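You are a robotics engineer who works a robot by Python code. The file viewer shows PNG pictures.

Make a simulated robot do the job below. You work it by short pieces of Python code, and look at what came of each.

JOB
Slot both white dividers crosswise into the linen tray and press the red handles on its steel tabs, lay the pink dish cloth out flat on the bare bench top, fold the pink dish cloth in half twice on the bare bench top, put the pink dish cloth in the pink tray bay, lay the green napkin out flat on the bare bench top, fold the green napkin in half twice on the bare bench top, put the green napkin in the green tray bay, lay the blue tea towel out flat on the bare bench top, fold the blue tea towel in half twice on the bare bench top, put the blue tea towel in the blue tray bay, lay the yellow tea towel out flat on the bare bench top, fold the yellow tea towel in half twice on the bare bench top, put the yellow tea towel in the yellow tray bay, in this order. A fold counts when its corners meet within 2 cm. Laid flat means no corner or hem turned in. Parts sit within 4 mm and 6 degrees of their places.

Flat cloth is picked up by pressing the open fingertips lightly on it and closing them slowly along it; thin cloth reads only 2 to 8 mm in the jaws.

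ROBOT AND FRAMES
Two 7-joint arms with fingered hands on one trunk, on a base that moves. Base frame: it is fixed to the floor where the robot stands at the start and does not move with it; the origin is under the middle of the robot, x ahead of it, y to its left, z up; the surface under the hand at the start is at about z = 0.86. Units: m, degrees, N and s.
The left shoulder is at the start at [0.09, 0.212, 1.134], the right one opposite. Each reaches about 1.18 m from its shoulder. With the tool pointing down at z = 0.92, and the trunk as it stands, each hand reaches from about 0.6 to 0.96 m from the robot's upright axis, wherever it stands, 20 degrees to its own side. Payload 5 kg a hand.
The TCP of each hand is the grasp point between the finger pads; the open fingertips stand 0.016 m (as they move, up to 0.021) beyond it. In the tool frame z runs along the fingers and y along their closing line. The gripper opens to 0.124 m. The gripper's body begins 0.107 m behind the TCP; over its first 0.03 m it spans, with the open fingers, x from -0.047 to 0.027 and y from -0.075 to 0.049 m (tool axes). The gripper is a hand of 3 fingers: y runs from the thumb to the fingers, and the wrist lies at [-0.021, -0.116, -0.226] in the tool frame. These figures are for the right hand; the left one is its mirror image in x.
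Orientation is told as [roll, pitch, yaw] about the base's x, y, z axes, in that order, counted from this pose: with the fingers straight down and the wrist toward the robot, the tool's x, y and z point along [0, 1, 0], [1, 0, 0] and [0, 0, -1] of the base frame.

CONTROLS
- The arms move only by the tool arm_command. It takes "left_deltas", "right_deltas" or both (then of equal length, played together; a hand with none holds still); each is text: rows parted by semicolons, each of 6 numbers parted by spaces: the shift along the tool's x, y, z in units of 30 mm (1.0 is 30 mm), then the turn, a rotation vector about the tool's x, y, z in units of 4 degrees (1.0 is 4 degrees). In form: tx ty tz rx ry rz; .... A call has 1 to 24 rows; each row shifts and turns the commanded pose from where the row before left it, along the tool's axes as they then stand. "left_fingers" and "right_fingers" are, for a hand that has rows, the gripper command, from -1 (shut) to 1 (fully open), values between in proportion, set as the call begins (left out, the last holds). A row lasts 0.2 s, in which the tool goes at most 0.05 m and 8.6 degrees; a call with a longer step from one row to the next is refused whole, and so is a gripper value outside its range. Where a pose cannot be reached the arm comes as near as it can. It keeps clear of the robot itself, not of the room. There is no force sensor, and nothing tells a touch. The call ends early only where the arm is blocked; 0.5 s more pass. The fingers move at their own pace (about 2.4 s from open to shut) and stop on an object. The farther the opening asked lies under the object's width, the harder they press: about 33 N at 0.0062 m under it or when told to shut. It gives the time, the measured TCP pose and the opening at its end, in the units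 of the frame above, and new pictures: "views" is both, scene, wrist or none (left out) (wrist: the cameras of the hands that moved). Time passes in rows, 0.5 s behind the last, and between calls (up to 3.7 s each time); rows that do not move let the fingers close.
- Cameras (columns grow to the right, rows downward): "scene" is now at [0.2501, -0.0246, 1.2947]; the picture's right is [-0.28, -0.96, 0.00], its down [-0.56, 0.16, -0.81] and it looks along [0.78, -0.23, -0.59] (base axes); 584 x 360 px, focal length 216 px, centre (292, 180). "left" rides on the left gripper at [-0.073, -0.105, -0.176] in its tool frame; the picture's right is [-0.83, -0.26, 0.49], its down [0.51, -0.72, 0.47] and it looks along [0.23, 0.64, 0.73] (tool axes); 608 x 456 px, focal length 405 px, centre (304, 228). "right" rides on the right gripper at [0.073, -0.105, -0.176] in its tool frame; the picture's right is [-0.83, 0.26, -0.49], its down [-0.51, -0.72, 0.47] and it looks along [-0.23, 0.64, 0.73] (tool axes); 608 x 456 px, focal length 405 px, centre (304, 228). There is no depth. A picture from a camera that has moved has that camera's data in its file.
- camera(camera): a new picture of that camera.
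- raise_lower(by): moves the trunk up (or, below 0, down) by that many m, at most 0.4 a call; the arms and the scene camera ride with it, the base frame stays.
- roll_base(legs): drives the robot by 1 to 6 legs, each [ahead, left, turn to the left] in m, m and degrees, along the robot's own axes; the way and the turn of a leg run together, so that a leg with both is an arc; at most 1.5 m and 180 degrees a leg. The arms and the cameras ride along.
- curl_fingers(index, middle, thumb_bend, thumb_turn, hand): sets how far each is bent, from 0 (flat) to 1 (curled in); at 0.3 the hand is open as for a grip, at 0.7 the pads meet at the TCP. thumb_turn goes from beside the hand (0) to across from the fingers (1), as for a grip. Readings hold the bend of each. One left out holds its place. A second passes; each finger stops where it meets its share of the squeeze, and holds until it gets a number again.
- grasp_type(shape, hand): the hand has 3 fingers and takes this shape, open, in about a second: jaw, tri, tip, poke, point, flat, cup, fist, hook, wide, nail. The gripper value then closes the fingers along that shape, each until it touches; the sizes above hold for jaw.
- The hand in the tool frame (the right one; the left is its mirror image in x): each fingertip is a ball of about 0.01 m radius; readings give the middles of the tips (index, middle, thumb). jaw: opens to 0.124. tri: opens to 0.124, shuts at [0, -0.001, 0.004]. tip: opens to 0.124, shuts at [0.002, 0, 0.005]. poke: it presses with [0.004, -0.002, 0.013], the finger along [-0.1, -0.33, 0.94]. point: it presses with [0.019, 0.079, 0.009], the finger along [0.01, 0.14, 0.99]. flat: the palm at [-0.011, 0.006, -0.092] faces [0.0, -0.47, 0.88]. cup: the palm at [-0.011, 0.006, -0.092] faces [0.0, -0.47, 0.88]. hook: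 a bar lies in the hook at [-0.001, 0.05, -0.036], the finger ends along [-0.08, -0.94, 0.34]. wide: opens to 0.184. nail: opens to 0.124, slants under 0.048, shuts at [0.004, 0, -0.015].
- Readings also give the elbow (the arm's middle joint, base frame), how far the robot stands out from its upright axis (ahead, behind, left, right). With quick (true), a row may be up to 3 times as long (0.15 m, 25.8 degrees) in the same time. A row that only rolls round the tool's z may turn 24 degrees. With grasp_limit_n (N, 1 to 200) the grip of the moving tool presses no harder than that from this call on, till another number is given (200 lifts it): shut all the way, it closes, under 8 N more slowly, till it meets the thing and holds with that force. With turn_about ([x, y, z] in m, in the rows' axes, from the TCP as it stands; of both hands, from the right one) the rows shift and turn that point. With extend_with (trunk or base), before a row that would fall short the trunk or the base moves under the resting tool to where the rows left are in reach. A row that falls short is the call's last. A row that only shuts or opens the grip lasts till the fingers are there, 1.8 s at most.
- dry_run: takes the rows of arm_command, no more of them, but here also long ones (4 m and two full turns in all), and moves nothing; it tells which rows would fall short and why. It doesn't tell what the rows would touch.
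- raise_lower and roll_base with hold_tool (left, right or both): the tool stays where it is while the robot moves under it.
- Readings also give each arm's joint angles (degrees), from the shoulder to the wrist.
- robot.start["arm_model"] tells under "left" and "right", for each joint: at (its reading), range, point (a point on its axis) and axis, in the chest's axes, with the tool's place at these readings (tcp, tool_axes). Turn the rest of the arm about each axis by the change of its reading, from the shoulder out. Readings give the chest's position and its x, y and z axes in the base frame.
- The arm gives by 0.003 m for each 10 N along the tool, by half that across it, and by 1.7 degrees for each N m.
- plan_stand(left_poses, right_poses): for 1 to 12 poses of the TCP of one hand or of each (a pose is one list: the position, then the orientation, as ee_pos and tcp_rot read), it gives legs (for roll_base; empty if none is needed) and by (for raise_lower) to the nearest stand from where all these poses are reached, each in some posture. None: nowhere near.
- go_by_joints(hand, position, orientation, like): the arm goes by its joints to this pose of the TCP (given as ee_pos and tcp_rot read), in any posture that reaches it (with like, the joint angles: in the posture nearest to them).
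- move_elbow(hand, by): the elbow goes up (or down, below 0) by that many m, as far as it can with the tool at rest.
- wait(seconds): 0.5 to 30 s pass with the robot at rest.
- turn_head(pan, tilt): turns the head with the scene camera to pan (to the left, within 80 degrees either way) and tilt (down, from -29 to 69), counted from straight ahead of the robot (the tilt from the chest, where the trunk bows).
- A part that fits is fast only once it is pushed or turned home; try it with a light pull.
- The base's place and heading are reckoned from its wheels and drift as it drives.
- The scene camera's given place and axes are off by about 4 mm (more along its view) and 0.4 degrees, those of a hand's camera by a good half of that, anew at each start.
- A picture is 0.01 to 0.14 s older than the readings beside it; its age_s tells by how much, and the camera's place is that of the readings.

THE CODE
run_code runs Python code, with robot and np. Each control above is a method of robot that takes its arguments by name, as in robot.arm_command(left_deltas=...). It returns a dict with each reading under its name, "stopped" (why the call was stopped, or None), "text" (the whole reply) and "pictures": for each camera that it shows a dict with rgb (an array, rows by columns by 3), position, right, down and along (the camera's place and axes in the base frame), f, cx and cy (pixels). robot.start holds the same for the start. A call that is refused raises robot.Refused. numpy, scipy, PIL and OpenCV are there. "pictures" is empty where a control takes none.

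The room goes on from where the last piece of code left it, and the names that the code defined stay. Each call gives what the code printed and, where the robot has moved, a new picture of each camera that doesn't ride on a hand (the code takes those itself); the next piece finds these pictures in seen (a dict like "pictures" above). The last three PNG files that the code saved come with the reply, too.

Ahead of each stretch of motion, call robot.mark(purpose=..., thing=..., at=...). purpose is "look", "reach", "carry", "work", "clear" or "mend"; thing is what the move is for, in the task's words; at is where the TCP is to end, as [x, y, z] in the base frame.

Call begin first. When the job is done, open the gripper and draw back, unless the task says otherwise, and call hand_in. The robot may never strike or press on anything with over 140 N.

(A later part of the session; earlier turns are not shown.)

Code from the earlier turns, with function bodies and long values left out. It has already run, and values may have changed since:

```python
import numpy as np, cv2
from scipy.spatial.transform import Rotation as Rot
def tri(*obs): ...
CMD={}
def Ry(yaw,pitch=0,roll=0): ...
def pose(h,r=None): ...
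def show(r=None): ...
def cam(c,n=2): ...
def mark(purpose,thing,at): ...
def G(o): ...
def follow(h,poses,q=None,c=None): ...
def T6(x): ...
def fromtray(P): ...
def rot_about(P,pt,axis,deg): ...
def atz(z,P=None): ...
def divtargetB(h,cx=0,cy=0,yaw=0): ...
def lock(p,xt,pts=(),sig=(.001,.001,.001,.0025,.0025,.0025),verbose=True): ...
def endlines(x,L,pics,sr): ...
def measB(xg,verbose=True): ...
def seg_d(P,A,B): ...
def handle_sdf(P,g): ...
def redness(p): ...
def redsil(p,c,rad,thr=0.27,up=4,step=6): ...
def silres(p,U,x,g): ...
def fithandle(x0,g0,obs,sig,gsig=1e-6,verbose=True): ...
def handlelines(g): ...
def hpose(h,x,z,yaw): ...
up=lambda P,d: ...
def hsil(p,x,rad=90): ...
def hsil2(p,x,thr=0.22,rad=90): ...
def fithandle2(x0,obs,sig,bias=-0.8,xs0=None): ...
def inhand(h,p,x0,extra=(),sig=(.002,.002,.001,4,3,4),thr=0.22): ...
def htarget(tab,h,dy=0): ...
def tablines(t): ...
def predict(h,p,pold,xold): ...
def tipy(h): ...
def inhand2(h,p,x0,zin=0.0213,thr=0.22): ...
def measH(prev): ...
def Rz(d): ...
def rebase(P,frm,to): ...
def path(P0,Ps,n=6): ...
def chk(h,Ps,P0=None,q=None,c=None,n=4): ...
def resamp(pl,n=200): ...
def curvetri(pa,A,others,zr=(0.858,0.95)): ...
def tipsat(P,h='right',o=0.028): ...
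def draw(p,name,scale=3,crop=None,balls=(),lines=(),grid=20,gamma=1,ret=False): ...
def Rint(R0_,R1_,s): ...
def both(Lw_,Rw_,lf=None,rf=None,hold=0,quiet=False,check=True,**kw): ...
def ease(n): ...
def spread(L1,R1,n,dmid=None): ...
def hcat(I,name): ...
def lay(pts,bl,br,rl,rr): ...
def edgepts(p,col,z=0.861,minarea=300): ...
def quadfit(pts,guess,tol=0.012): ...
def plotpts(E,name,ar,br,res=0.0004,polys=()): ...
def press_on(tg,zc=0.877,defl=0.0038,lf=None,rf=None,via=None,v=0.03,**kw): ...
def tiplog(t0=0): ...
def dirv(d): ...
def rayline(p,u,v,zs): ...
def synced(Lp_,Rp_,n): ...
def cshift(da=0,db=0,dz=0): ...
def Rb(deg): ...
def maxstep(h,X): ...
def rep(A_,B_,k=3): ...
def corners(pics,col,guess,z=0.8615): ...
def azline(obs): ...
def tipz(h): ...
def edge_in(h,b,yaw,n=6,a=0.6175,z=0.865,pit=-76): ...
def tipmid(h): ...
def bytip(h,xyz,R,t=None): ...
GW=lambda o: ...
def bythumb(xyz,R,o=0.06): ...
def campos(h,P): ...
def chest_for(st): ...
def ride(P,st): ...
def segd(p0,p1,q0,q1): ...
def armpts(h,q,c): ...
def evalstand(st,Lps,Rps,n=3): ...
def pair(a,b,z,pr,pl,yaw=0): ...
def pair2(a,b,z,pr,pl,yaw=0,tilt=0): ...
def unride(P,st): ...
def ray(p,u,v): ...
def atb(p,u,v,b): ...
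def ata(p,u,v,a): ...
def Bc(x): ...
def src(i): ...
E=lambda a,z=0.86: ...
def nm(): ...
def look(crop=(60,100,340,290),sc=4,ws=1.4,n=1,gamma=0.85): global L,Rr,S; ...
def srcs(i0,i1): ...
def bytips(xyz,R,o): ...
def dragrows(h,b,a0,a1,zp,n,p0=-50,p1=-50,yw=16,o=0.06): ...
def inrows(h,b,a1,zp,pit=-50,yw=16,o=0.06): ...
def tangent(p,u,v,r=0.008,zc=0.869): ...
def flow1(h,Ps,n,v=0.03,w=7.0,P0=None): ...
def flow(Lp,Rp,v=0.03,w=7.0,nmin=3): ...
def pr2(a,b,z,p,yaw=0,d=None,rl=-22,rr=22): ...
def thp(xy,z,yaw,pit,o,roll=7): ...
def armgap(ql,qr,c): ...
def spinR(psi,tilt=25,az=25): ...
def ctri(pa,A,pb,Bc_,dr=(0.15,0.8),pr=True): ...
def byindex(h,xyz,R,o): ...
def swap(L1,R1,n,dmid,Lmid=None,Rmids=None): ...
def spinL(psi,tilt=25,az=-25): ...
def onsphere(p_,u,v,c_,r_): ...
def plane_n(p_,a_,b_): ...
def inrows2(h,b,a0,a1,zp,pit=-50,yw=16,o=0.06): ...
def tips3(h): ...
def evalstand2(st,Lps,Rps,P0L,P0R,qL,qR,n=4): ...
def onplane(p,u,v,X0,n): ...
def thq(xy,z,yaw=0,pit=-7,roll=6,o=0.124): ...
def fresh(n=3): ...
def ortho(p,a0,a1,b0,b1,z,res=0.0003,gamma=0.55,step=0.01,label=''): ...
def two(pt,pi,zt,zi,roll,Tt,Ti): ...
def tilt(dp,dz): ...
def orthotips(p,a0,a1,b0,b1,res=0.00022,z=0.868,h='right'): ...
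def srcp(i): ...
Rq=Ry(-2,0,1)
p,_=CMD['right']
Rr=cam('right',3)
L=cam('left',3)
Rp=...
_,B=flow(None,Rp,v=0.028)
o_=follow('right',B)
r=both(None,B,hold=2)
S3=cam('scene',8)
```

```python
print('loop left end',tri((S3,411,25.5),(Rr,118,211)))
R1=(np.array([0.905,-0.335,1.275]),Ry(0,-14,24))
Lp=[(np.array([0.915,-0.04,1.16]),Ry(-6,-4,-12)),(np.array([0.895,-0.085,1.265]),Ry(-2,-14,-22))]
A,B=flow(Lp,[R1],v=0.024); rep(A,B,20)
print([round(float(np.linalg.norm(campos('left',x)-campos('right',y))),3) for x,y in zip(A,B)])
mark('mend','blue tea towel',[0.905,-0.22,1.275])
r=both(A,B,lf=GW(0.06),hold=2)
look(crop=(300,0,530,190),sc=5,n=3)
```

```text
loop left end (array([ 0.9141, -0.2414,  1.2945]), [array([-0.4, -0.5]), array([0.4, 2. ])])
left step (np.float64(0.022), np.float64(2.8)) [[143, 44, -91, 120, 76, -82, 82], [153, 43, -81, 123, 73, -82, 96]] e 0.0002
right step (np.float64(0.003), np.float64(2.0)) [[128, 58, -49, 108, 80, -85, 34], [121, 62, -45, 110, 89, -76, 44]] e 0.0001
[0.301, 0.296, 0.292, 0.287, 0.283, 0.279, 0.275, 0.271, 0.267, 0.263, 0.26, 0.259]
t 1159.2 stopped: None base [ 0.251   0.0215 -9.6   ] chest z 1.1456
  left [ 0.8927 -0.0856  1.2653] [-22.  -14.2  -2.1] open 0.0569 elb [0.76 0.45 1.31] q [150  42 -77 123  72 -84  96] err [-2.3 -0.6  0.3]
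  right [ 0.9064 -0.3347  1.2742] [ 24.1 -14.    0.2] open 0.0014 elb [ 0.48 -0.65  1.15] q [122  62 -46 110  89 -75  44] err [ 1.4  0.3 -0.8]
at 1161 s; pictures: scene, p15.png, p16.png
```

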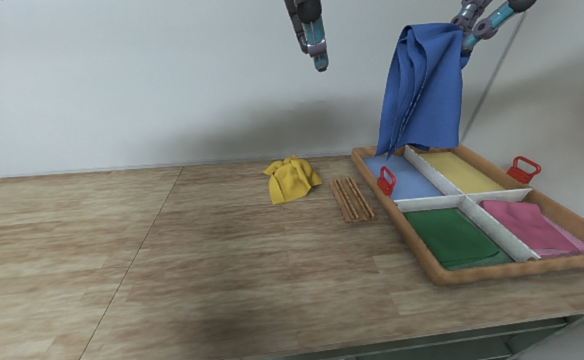

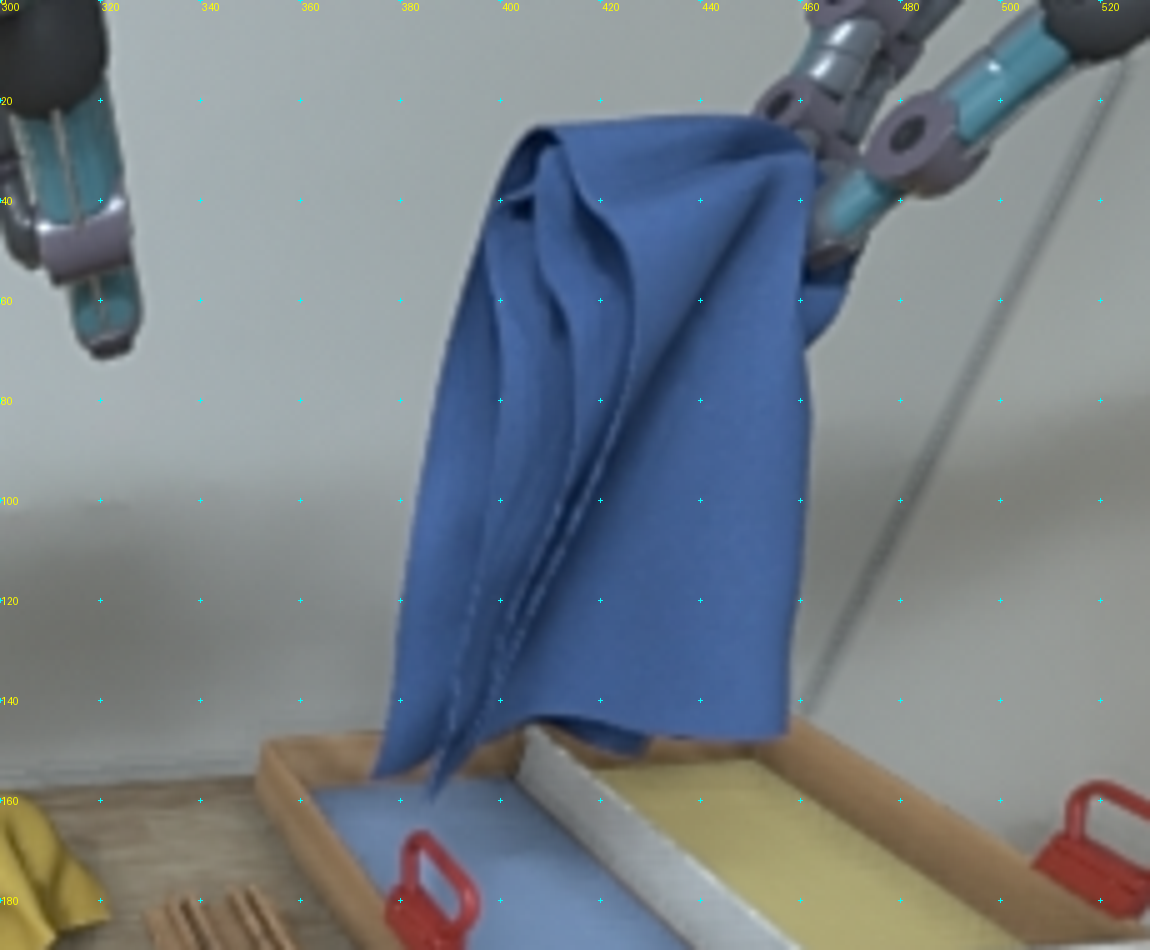

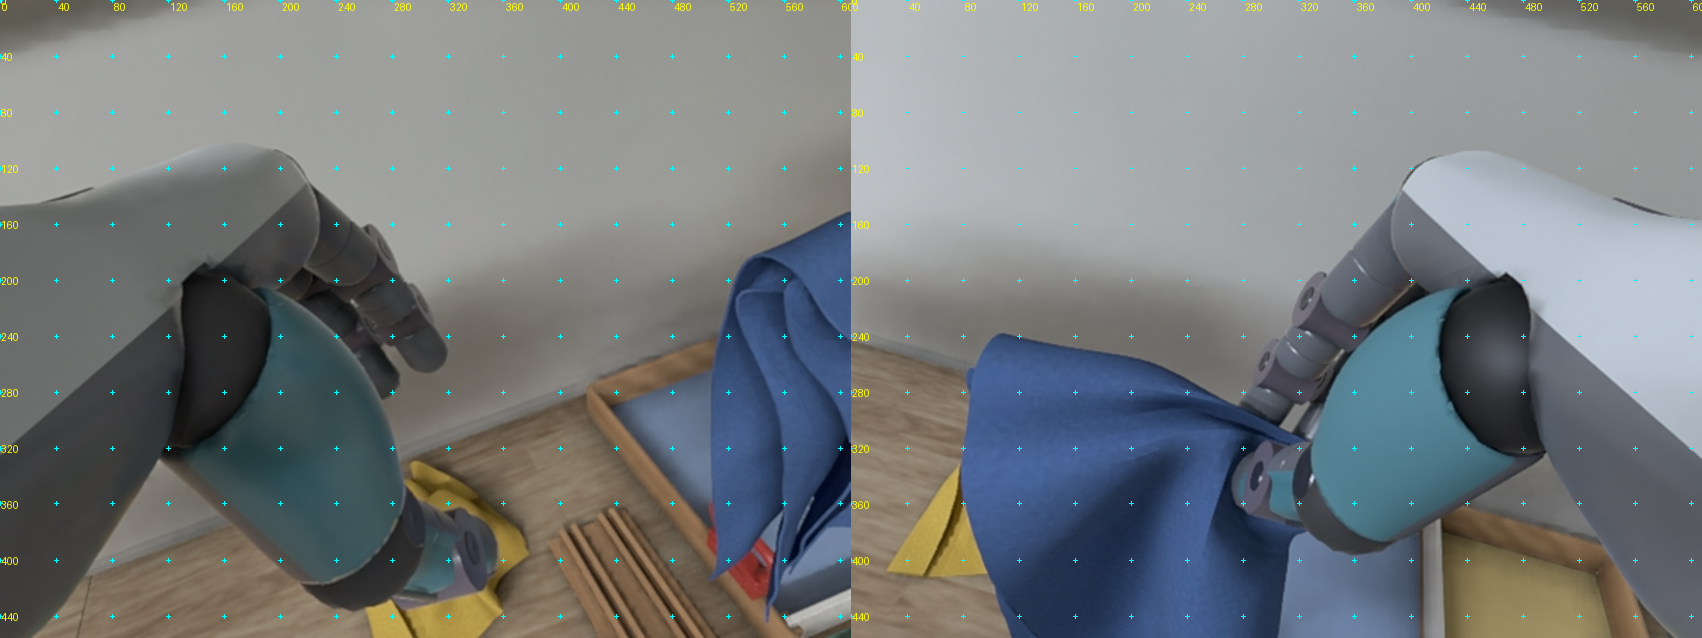

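```python
import inspect
look(crop=(300,0,500,200),sc=5,ws=1.4)
show()
print(CMD['left'][0],CMD['right'][0])
```

```text
t 1159.2 stopped: None base [ 0.251   0.0215 -9.6   ] chest z 1.1456
  left [ 0.8927 -0.0856  1.2653] [-22.  -14.2  -2.1] open 0.0569 elb [0.76 0.45 1.31] q [150  42 -77 123  72 -84  96] err [-2.3 -0.6  0.3]
  right [ 0.9064 -0.3347  1.2742] [ 24.1 -14.    0.2] open 0.0014 elb [ 0.48 -0.65  1.15] q [122  62 -46 110  89 -75  44] err [ 1.4  0.3 -0.8]
[ 0.895 -0.085  1.265] [ 0.905 -0.335  1.275]
at 1161 s; pictures: p17.png, p18.png
```

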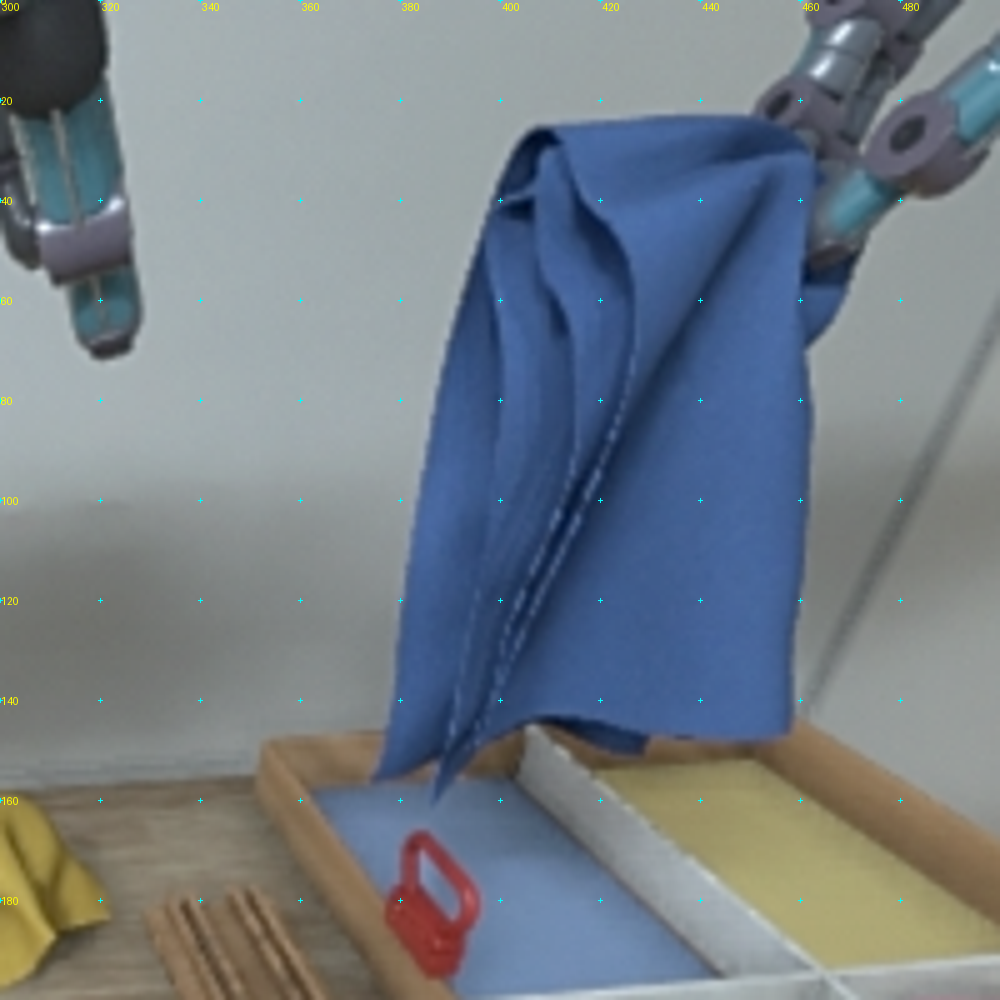

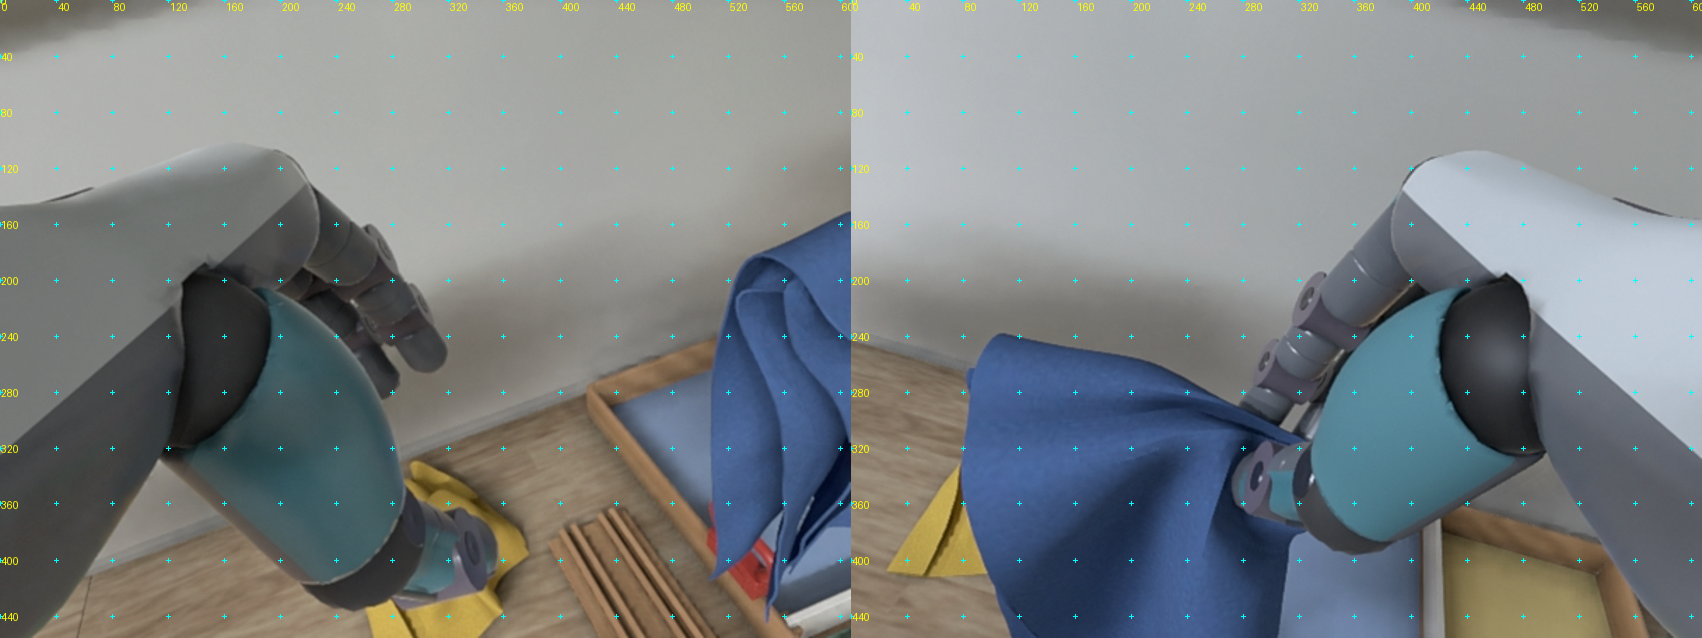

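```python
S=cam('scene',4); L=cam('left',3); Rr=cam('right',3)
draw(S,nm(),scale=8,crop=(360,15,450,170),gamma=0.7,grid=10)
hcat([draw(L,None,scale=3.5,crop=(480,140,608,456),gamma=0.7,grid=20,ret=True),draw(Rr,None,scale=3.5,crop=(50,140,350,456),gamma=0.7,grid=20,ret=True)],nm())
print(tri((S,408,25.5),(L,547,182),(Rr,108,237)))
print(S['position'],L['position'],Rr['position'])
```

```text
(array([ 0.8981, -0.2264,  1.293 ]), [array([-1.1, -0.2]), array([ 1.8, -2.2]), array([0.3, 3.1])])
[ 0.503  -0.0108  1.2981] [ 0.7478 -0.0802  1.4215] [ 0.7575 -0.3388  1.434 ]
at 1161 s; pictures: p19.png, p20.png
```

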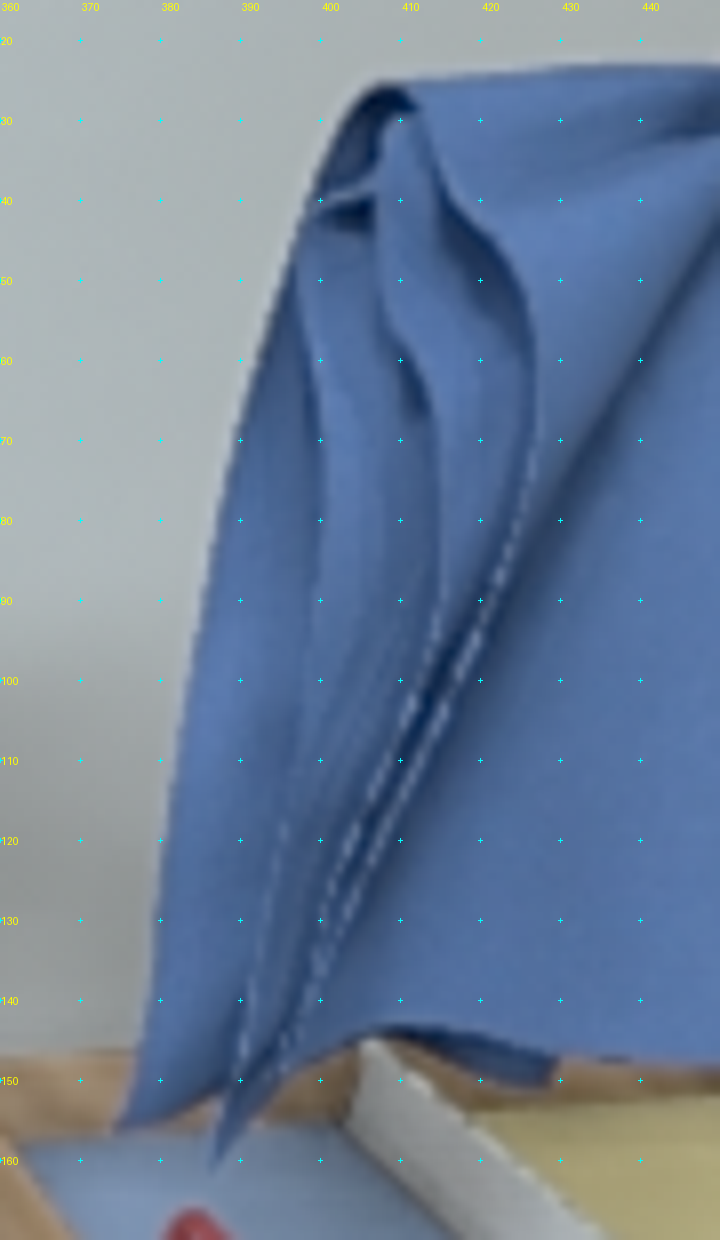

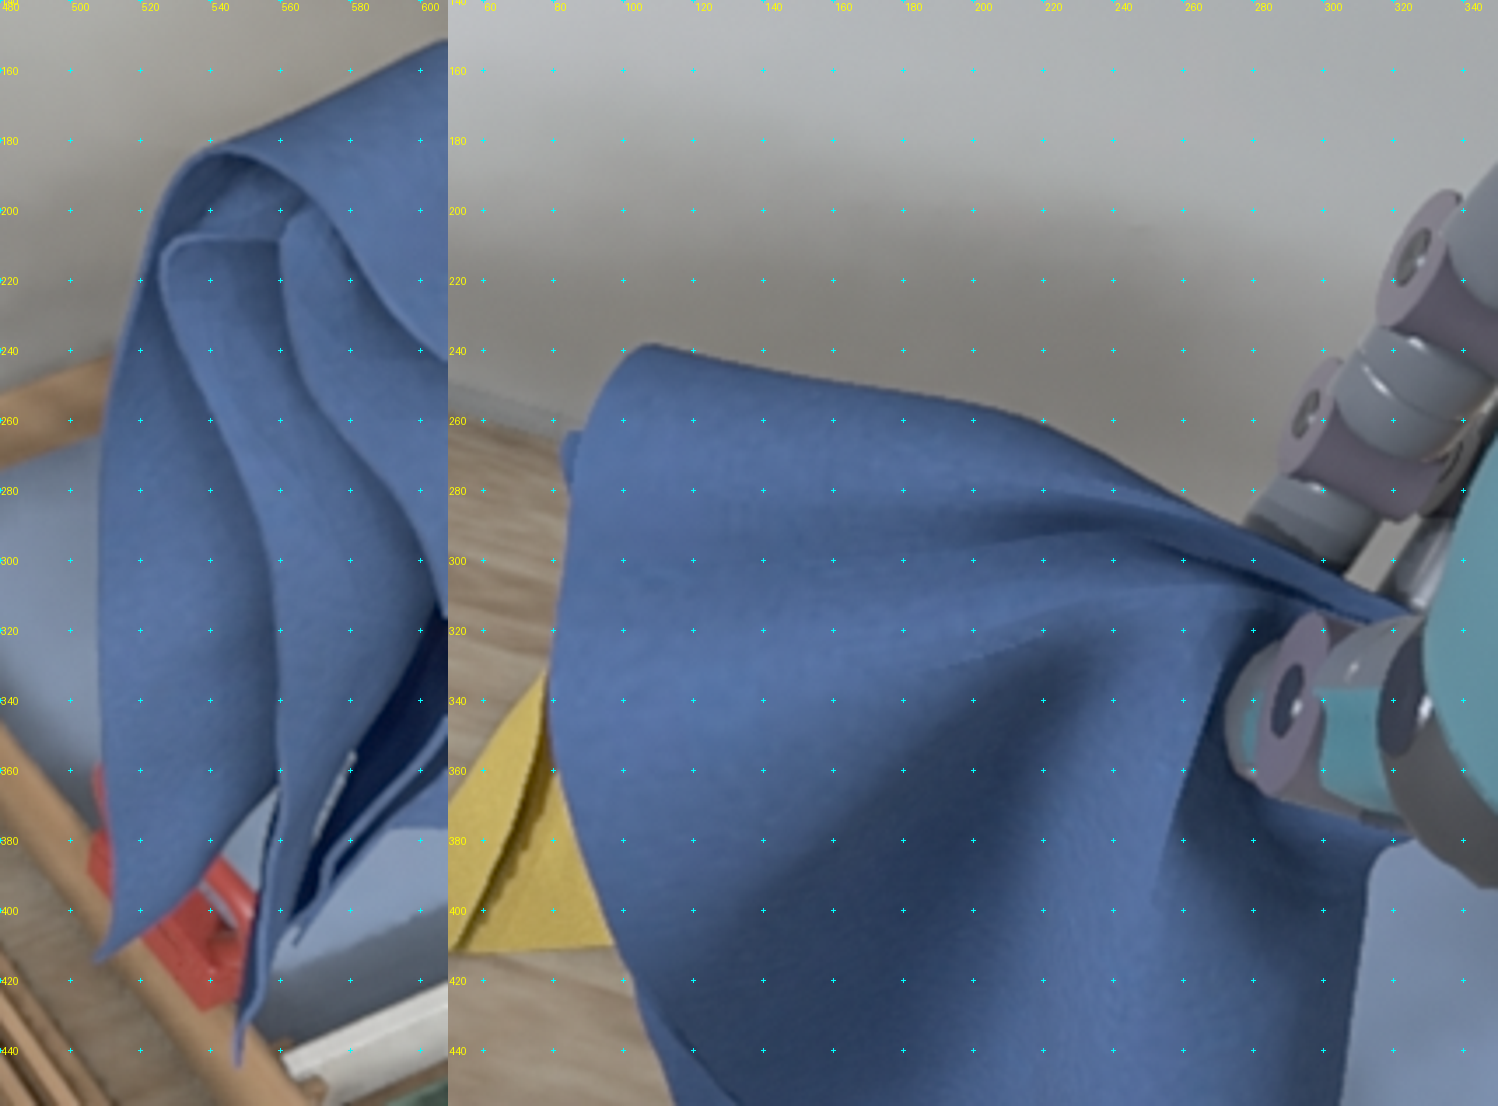

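```python
def plen(X): return float(np.linalg.norm(np.diff(X,axis=0),axis=1).sum())
l4S=[(407,25.3),(403,31),(399,41),(395,52),(391,65),(387,80),(384,95),(381,115),(379,135),(377,149),(374.5,156)]
l4L=[(543,183),(532,187),(524,200),(518,222),(511,255),(508,290),(508,330),(510,370),(512,395),(507,415)]
print('l4'); X4=ctri(S,l4S,L,l4L,dr=(0.35,0.65)); print(plen(X4))
l1S=[(408,25.5),(411,27),(413,32),(416,40),(421,44),(425,51),(427,62),(426,75),(422,88),(416,102),(410,114),(404,126),(399,138),(395,148)]
l1R=[(108,238),(98,246),(90,258),(86,275),(84,300),(80,325),(79,345),(83,370),(92,398),(102,420),(106,432),(120,445),(135,456)]
l1L=[(543,183),(556,186),(566,192),(576,203),(585,218),(597,233),(608,243)]
l1L2=[(608,345),(590,362),(574,386),(570,400),(565,409)]
print('l1 R'); X1=ctri(S,l1S[:10],Rr,l1R,dr=(0.35,0.65))
print('l1 L'); X1a=ctri(S,l1S[:5],L,l1L,dr=(0.35,0.65))
print('l1 L2'); X1b=ctri(S,l1S[9:],L,l1L2,dr=(0.35,0.65))
l3S=[(406,38.5),(399,41),(397,47),(399,58),(400.5,70),(400,85),(398.5,100),(396,115),(393,130),(390,147),(386.5,161)]
l3L=[(560,208),(535,208),(526,214),(531,229),(543,254),(553,280),(558,310),(559,345),(559,375),(555,400),(549,430),(548,444)]
print('l3'); X3=ctri(S,l3S,L,l3L,dr=(0.35,0.65)); print(plen(X3))
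```

```text
l4
(407, 25.3) [ 0.898 -0.226  1.293] 7.0
(403, 31) [ 0.906 -0.226  1.286] 0.3
(399, 41) [ 0.914 -0.228  1.271] 0.4
(395, 52) [ 0.915 -0.226  1.256] 0.3
(391, 65) [ 0.915 -0.224  1.236] 0.2
(387, 80) [ 0.912 -0.222  1.212] 0.2
(384, 95) [ 0.908 -0.221  1.186] 0.2
(381, 115) [ 0.903 -0.222  1.15 ] 0.2
(379, 135) [ 0.905 -0.229  1.106] 0.2
(377, 149) [ 0.902 -0.23   1.075] 0.3
(374.5, 156) [ 0.9   -0.227  1.059] 0.3
0.2418252513222273
l1 R
(408, 25.5) [ 0.892 -0.225  1.293] 0.4
(411, 27) [ 0.884 -0.226  1.291] 0.9
(413, 32) [ 0.878 -0.227  1.285] 0.4
(416, 40) [ 0.869 -0.231  1.275] 0.7
(421, 44) [ 0.861 -0.235  1.271] 1.0
(425, 51) [ 0.853 -0.239  1.262] 1.0
(427, 62) [ 0.847 -0.244  1.249] 1.1
(426, 75) [ 0.846 -0.249  1.231] 1.0
(422, 88) [ 0.847 -0.249  1.212] 0.5
(416, 102) [ 0.852 -0.25   1.189] 0.7
l1 L
(408, 25.5) [ 0.892 -0.225  1.293] 0.5
(411, 27) [ 0.886 -0.227  1.291] 0.1
(413, 32) [ 0.885 -0.232  1.285] 0.2
(416, 40) [ 0.875 -0.234  1.275] 0.1
(421, 44) [ 0.866 -0.238  1.27 ] 4.9
l1 L2
(416, 102) [ 0.861 -0.257  1.186] 5.1
(410, 114) [ 0.868 -0.257  1.163] 0.2
(404, 126) [ 0.871 -0.255  1.139] 0.1
(399, 138) [ 0.872 -0.253  1.114] 0.3
(395, 148) [ 0.873 -0.252  1.091] 1.4
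l3
(406, 38.5) [ 0.895 -0.229  1.276] 0.4
(399, 41) [ 0.902 -0.222  1.272] 0.4
(397, 47) [ 0.848 -0.192  1.269] 0.5
(399, 58) [ 0.903 -0.23   1.248] 0.1
(400.5, 70) [ 0.918 -0.246  1.227] 0.1
(400, 85) [ 0.877 -0.229  1.21 ] 0.3
(398.5, 100) [ 0.876 -0.233  1.186] 0.3
(396, 115) [ 0.872 -0.233  1.16 ] 0.5
(393, 130) [ 0.869 -0.234  1.132] 0.4
(390, 147) [ 0.871 -0.239  1.096] 0.2
(386.5, 161) [ 0.867 -0.238  1.066] 0.3
0.3652566113068957
at 1161 s; pictures: none, as the robot has not moved
```

```python
l2S=[(406,38.5),(406.5,48),(408,57),(413,64),(415,75),(415,90),(412,102),(404,118),(399,132),(394,148)]
l2L=[(560,208),(562,230),(570,255),(585,275),(600,295),(606,312),(595,335),(580,358),(570,385),(562,402)]
X2=ctri(S,l2S,L,l2L,dr=(0.40,0.55)); print(plen(X2))
X3=ctri(S,l3S,L,l3L,dr=(0.43,0.50)); print(plen(X3))
print(tri((S,409,29),(L,570,198)))
draw(L,nm(),scale=8,crop=(500,170,608,320),gamma=0.7,grid=10)
draw(S,nm(),scale=16,crop=(390,18,440,80),gamma=0.7,grid=5)
```

```text
(406, 38.5) [ 0.857 -0.207  1.278] 0.1
(406.5, 48) [ 0.871 -0.22   1.265] 0.9
(408, 57) [ 0.882 -0.233  1.252] 0.0
(413, 64) [ 0.855 -0.228  1.245] 0.2
(415, 75) [ 0.868 -0.245  1.227] 1.1
(415, 90) [ 0.904 -0.277  1.195] 0.2
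(412, 102) [ 0.873 -0.257  1.182] 0.4
(404, 118) [ 0.873 -0.252  1.153] 0.5
(399, 132) [ 0.873 -0.25   1.126] 0.1
(394, 148) [ 0.88  -0.254  1.088] 3.4
0.29445390628504625
(406, 38.5) [ 0.895 -0.229  1.276] 0.4
(399, 41) [ 0.902 -0.222  1.272] 0.4
(397, 47) [ 0.897 -0.218  1.264] 1.7
(399, 58) [ 0.903 -0.23   1.248] 0.1
(400.5, 70) [ 0.918 -0.246  1.227] 0.1
(400, 85) [ 0.877 -0.229  1.21 ] 0.3
(398.5, 100) [ 0.876 -0.233  1.186] 0.3
(396, 115) [ 0.872 -0.233  1.16 ] 0.5
(393, 130) [ 0.869 -0.234  1.132] 0.4
(390, 147) [ 0.871 -0.239  1.096] 0.2
(386.5, 161) [ 0.867 -0.238  1.066] 0.3
0.2645065811974262
(array([ 0.8842, -0.2252,  1.2893]), [array([ 1.2, -0.6]), array([-3.6,  1.2])])
at 1161 s; pictures: p21.png, p22.png
```

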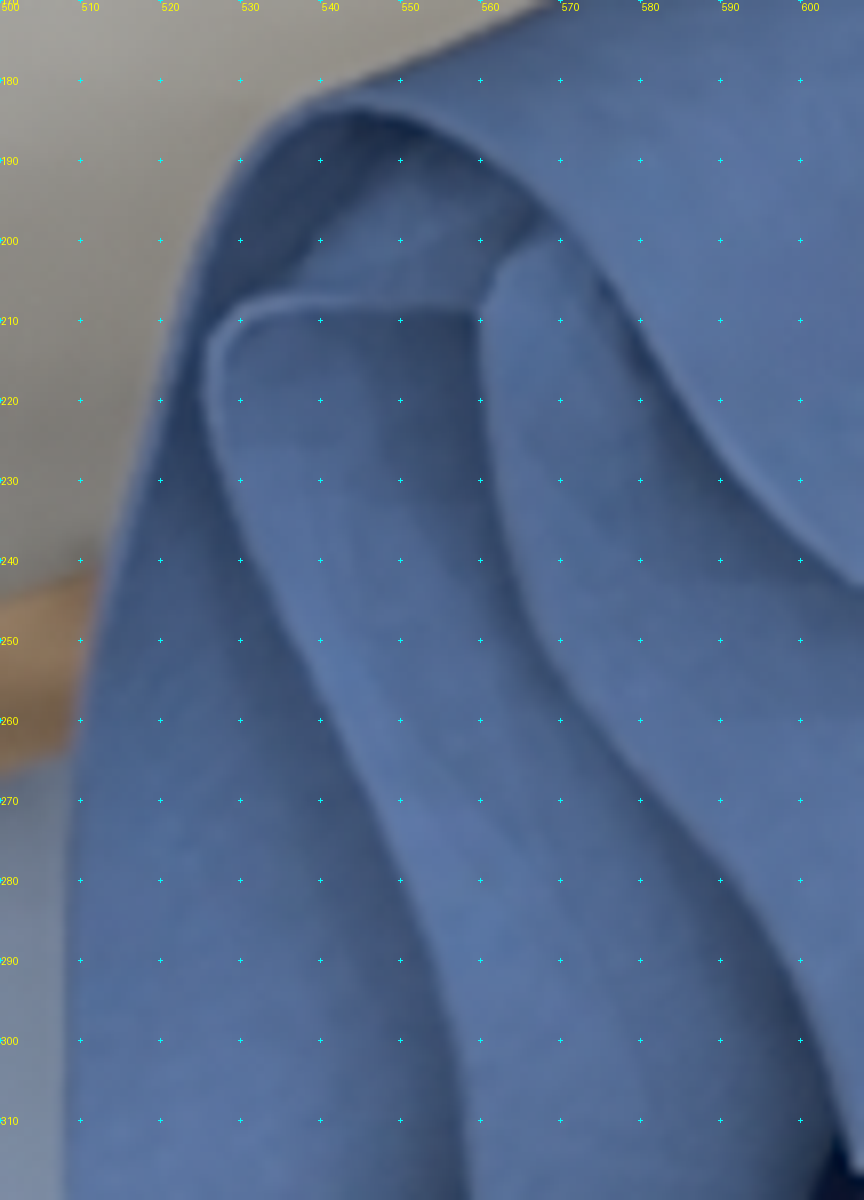

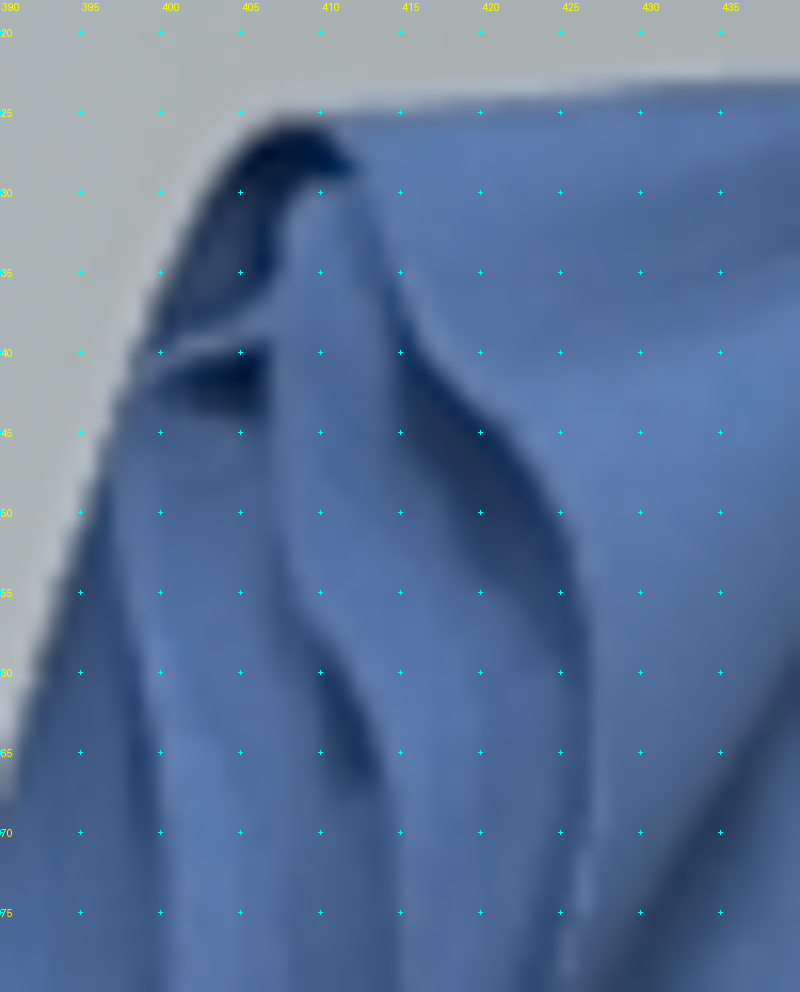

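```python
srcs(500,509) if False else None
import textwrap
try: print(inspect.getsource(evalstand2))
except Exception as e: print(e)
def dry1(h,P):
    p0,R0_=CMD[h]; n=6; rows=[]; 
    from scipy.spatial.transform import Slerp
    sl=Slerp([0,1],Rot.from_matrix([R0_,P[1]])); pp,RR=p0,R0_
    for s in np.linspace(0,1,n+1)[1:]:
        p1=p0+(P[0]-p0)*s; R1_=sl(s).as_matrix()
        d=RR.T@(p1-pp)/0.03; w_=np.degrees(Rot.from_matrix(RR.T@R1_).as_rotvec())/4
        rows.append(' '.join('%.4f'%x for x in np.r_[d,w_])); pp,RR=p1,R1_
    return robot.dry_run(**{h+'_deltas':'; '.join(rows)})['text']
print(np.round(Ry(0,20,-35),3))
for z in (1.27,1.21):
  for yaw in (0,-15):
    for roll in (-22,-35):
        print(z,yaw,roll,dry1('left',(np.array([0.895,-0.235,z]),Ry(yaw,20,roll)))[:160])
```

```text
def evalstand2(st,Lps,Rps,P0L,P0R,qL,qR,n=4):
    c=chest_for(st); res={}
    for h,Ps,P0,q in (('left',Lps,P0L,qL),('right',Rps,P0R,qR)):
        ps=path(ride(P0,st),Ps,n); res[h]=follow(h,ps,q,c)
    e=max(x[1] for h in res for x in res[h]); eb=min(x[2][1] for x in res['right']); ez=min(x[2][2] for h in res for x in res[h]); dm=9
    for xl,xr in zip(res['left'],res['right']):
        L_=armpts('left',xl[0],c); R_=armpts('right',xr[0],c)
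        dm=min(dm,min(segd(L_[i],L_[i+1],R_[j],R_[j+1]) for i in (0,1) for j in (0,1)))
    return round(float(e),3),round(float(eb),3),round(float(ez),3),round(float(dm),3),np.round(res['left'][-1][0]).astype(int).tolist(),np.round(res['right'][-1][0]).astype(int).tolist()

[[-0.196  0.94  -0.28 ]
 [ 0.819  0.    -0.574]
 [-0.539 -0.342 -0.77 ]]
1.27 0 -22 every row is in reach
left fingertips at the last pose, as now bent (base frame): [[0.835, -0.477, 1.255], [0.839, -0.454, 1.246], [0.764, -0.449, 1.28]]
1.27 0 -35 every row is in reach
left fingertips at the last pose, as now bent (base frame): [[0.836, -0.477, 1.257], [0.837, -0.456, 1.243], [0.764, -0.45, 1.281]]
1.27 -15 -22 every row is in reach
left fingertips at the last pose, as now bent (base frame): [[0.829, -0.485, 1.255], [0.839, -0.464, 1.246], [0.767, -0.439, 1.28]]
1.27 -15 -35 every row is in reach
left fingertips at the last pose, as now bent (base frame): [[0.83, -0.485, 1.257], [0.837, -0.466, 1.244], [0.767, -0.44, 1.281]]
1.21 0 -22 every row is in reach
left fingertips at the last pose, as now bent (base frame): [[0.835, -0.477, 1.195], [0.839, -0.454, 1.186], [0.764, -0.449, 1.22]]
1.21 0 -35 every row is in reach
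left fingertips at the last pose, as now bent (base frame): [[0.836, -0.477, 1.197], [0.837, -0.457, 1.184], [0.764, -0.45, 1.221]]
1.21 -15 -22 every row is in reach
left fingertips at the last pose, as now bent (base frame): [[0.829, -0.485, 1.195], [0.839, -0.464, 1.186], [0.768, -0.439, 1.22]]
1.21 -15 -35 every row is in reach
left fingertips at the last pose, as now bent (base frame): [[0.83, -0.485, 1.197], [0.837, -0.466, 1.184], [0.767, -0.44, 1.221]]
at 1161 s; pictures: scene
```

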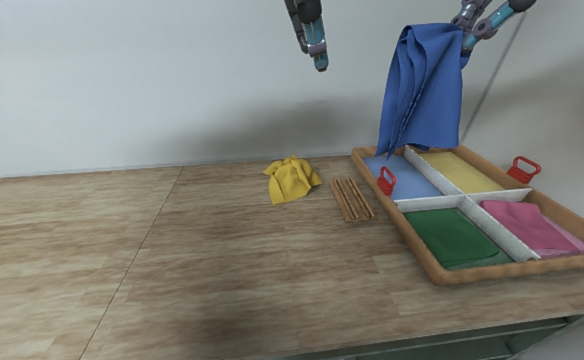

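```python
RLp=Ry(0,20,-26); mid=np.array([0.8945,-0.249,1.2725]); PLp=(mid-RLp@np.array([0,0,0.004]),RLp)
mark('mend','blue tea towel',PLp[0])
A_,_=flow([(np.array([0.899,-0.185,1.300]),Ry(-1,13,-25)),(PLp[0]+np.array([0.002,0.022,0.016]),RLp),PLp],None,v=0.028,w=7)
print(len(A_))
both(A_,None,lf=GW(0.072))
look(crop=(340,0,500,170),sc=6,ws=1.4)
print(np.round(tips3('left'),3) if True else '')
```

```text
9
t 1162.8 stopped: None base [ 0.251   0.0215 -9.6   ] chest z 1.1442
  left [ 0.8939 -0.248   1.277 ] [-25.6  19.8   0.2] open 0.0712 elb [0.81 0.28 1.33] q [148  20 -75  92  96 -89  99] err [-1.8 -0.7  1.1]
  right [ 0.9063 -0.3347  1.2747] [ 24.1 -14.1   0.2] open 0.0014 elb [ 0.48 -0.65  1.15] q [122  62 -46 110  89 -76  44] err [ 1.3  0.3 -0.3]
[[ 0.937 -0.258  1.26 ]
 [ 0.932 -0.235  1.251]
 [ 0.848 -0.25   1.29 ]]
at 1163 s; pictures: scene, p23.png, p24.png
```

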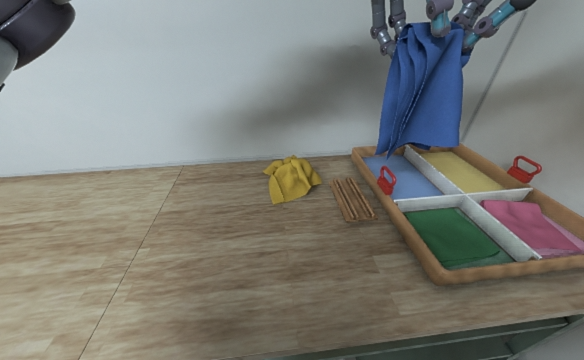

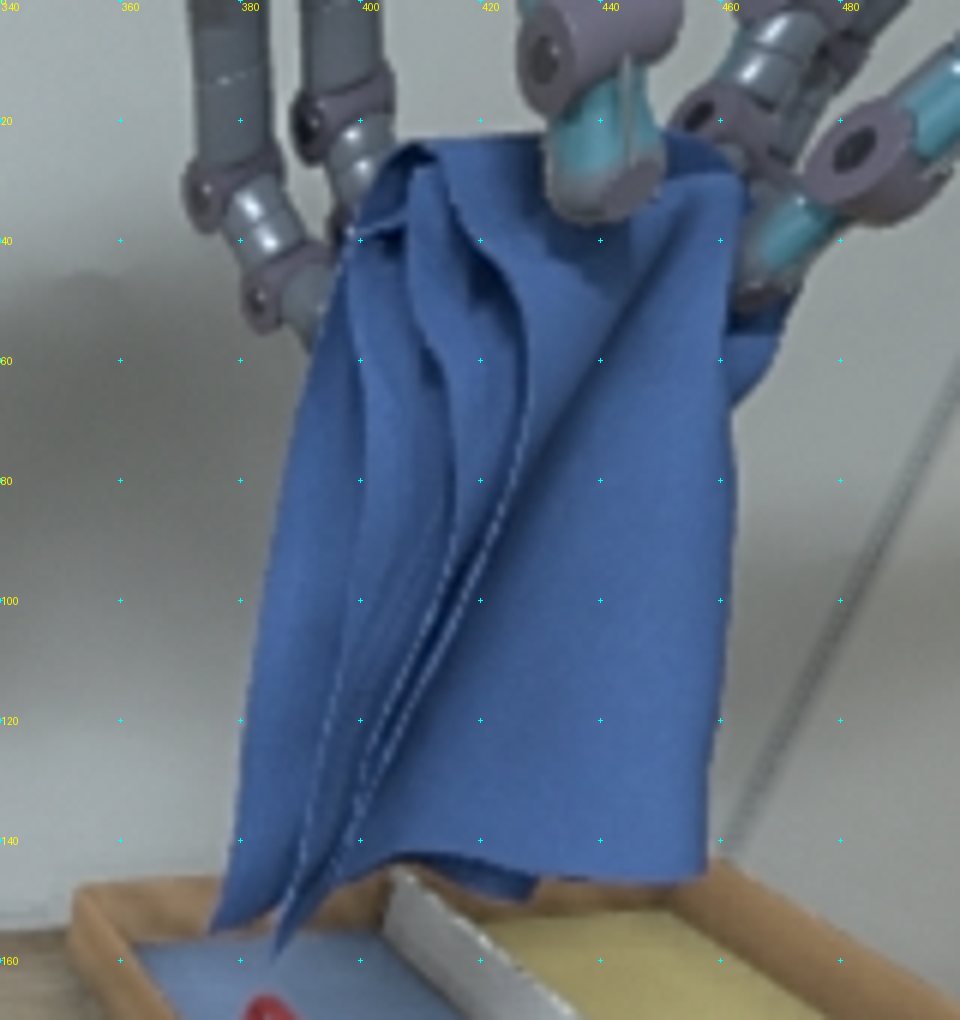

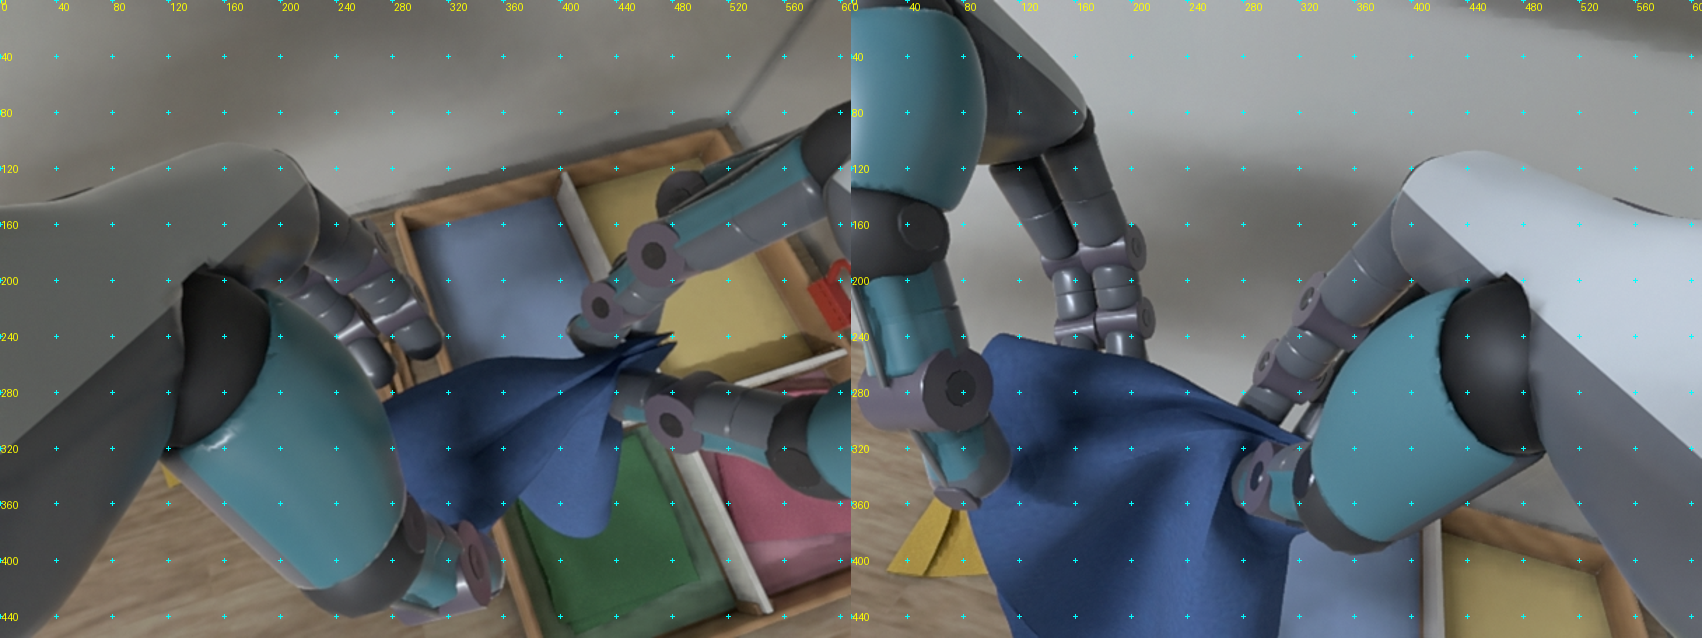

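```python
mark('mend','blue tea towel',PLp[0])
both([PLp],None,lf=-1,hold=4,grasp_limit_n=14)
look(crop=(340,0,500,170),sc=6,ws=1.4)
print(np.round(tips3('left'),3))
```

```text
t 1165.9 stopped: None base [ 0.251   0.0215 -9.6   ] chest z 1.1442
  left [ 0.894  -0.2478  1.2767] [-25.6  19.8   0.2] open 0.0 elb [0.81 0.28 1.33] q [148  20 -75  92  96 -89  99] err [-1.7 -0.5  0.8]
  right [ 0.9054 -0.3341  1.2758] [ 24.1 -14.1   0.2] open 0.0014 elb [ 0.48 -0.65  1.15] q [122  62 -46 110  89 -76  44] err [0.4 0.9 0.8]
[[ 0.9   -0.258  1.273]
 [ 0.897 -0.235  1.263]
 [ 0.876 -0.25   1.279]]
at 1167 s; pictures: scene, p25.png, p26.png
```

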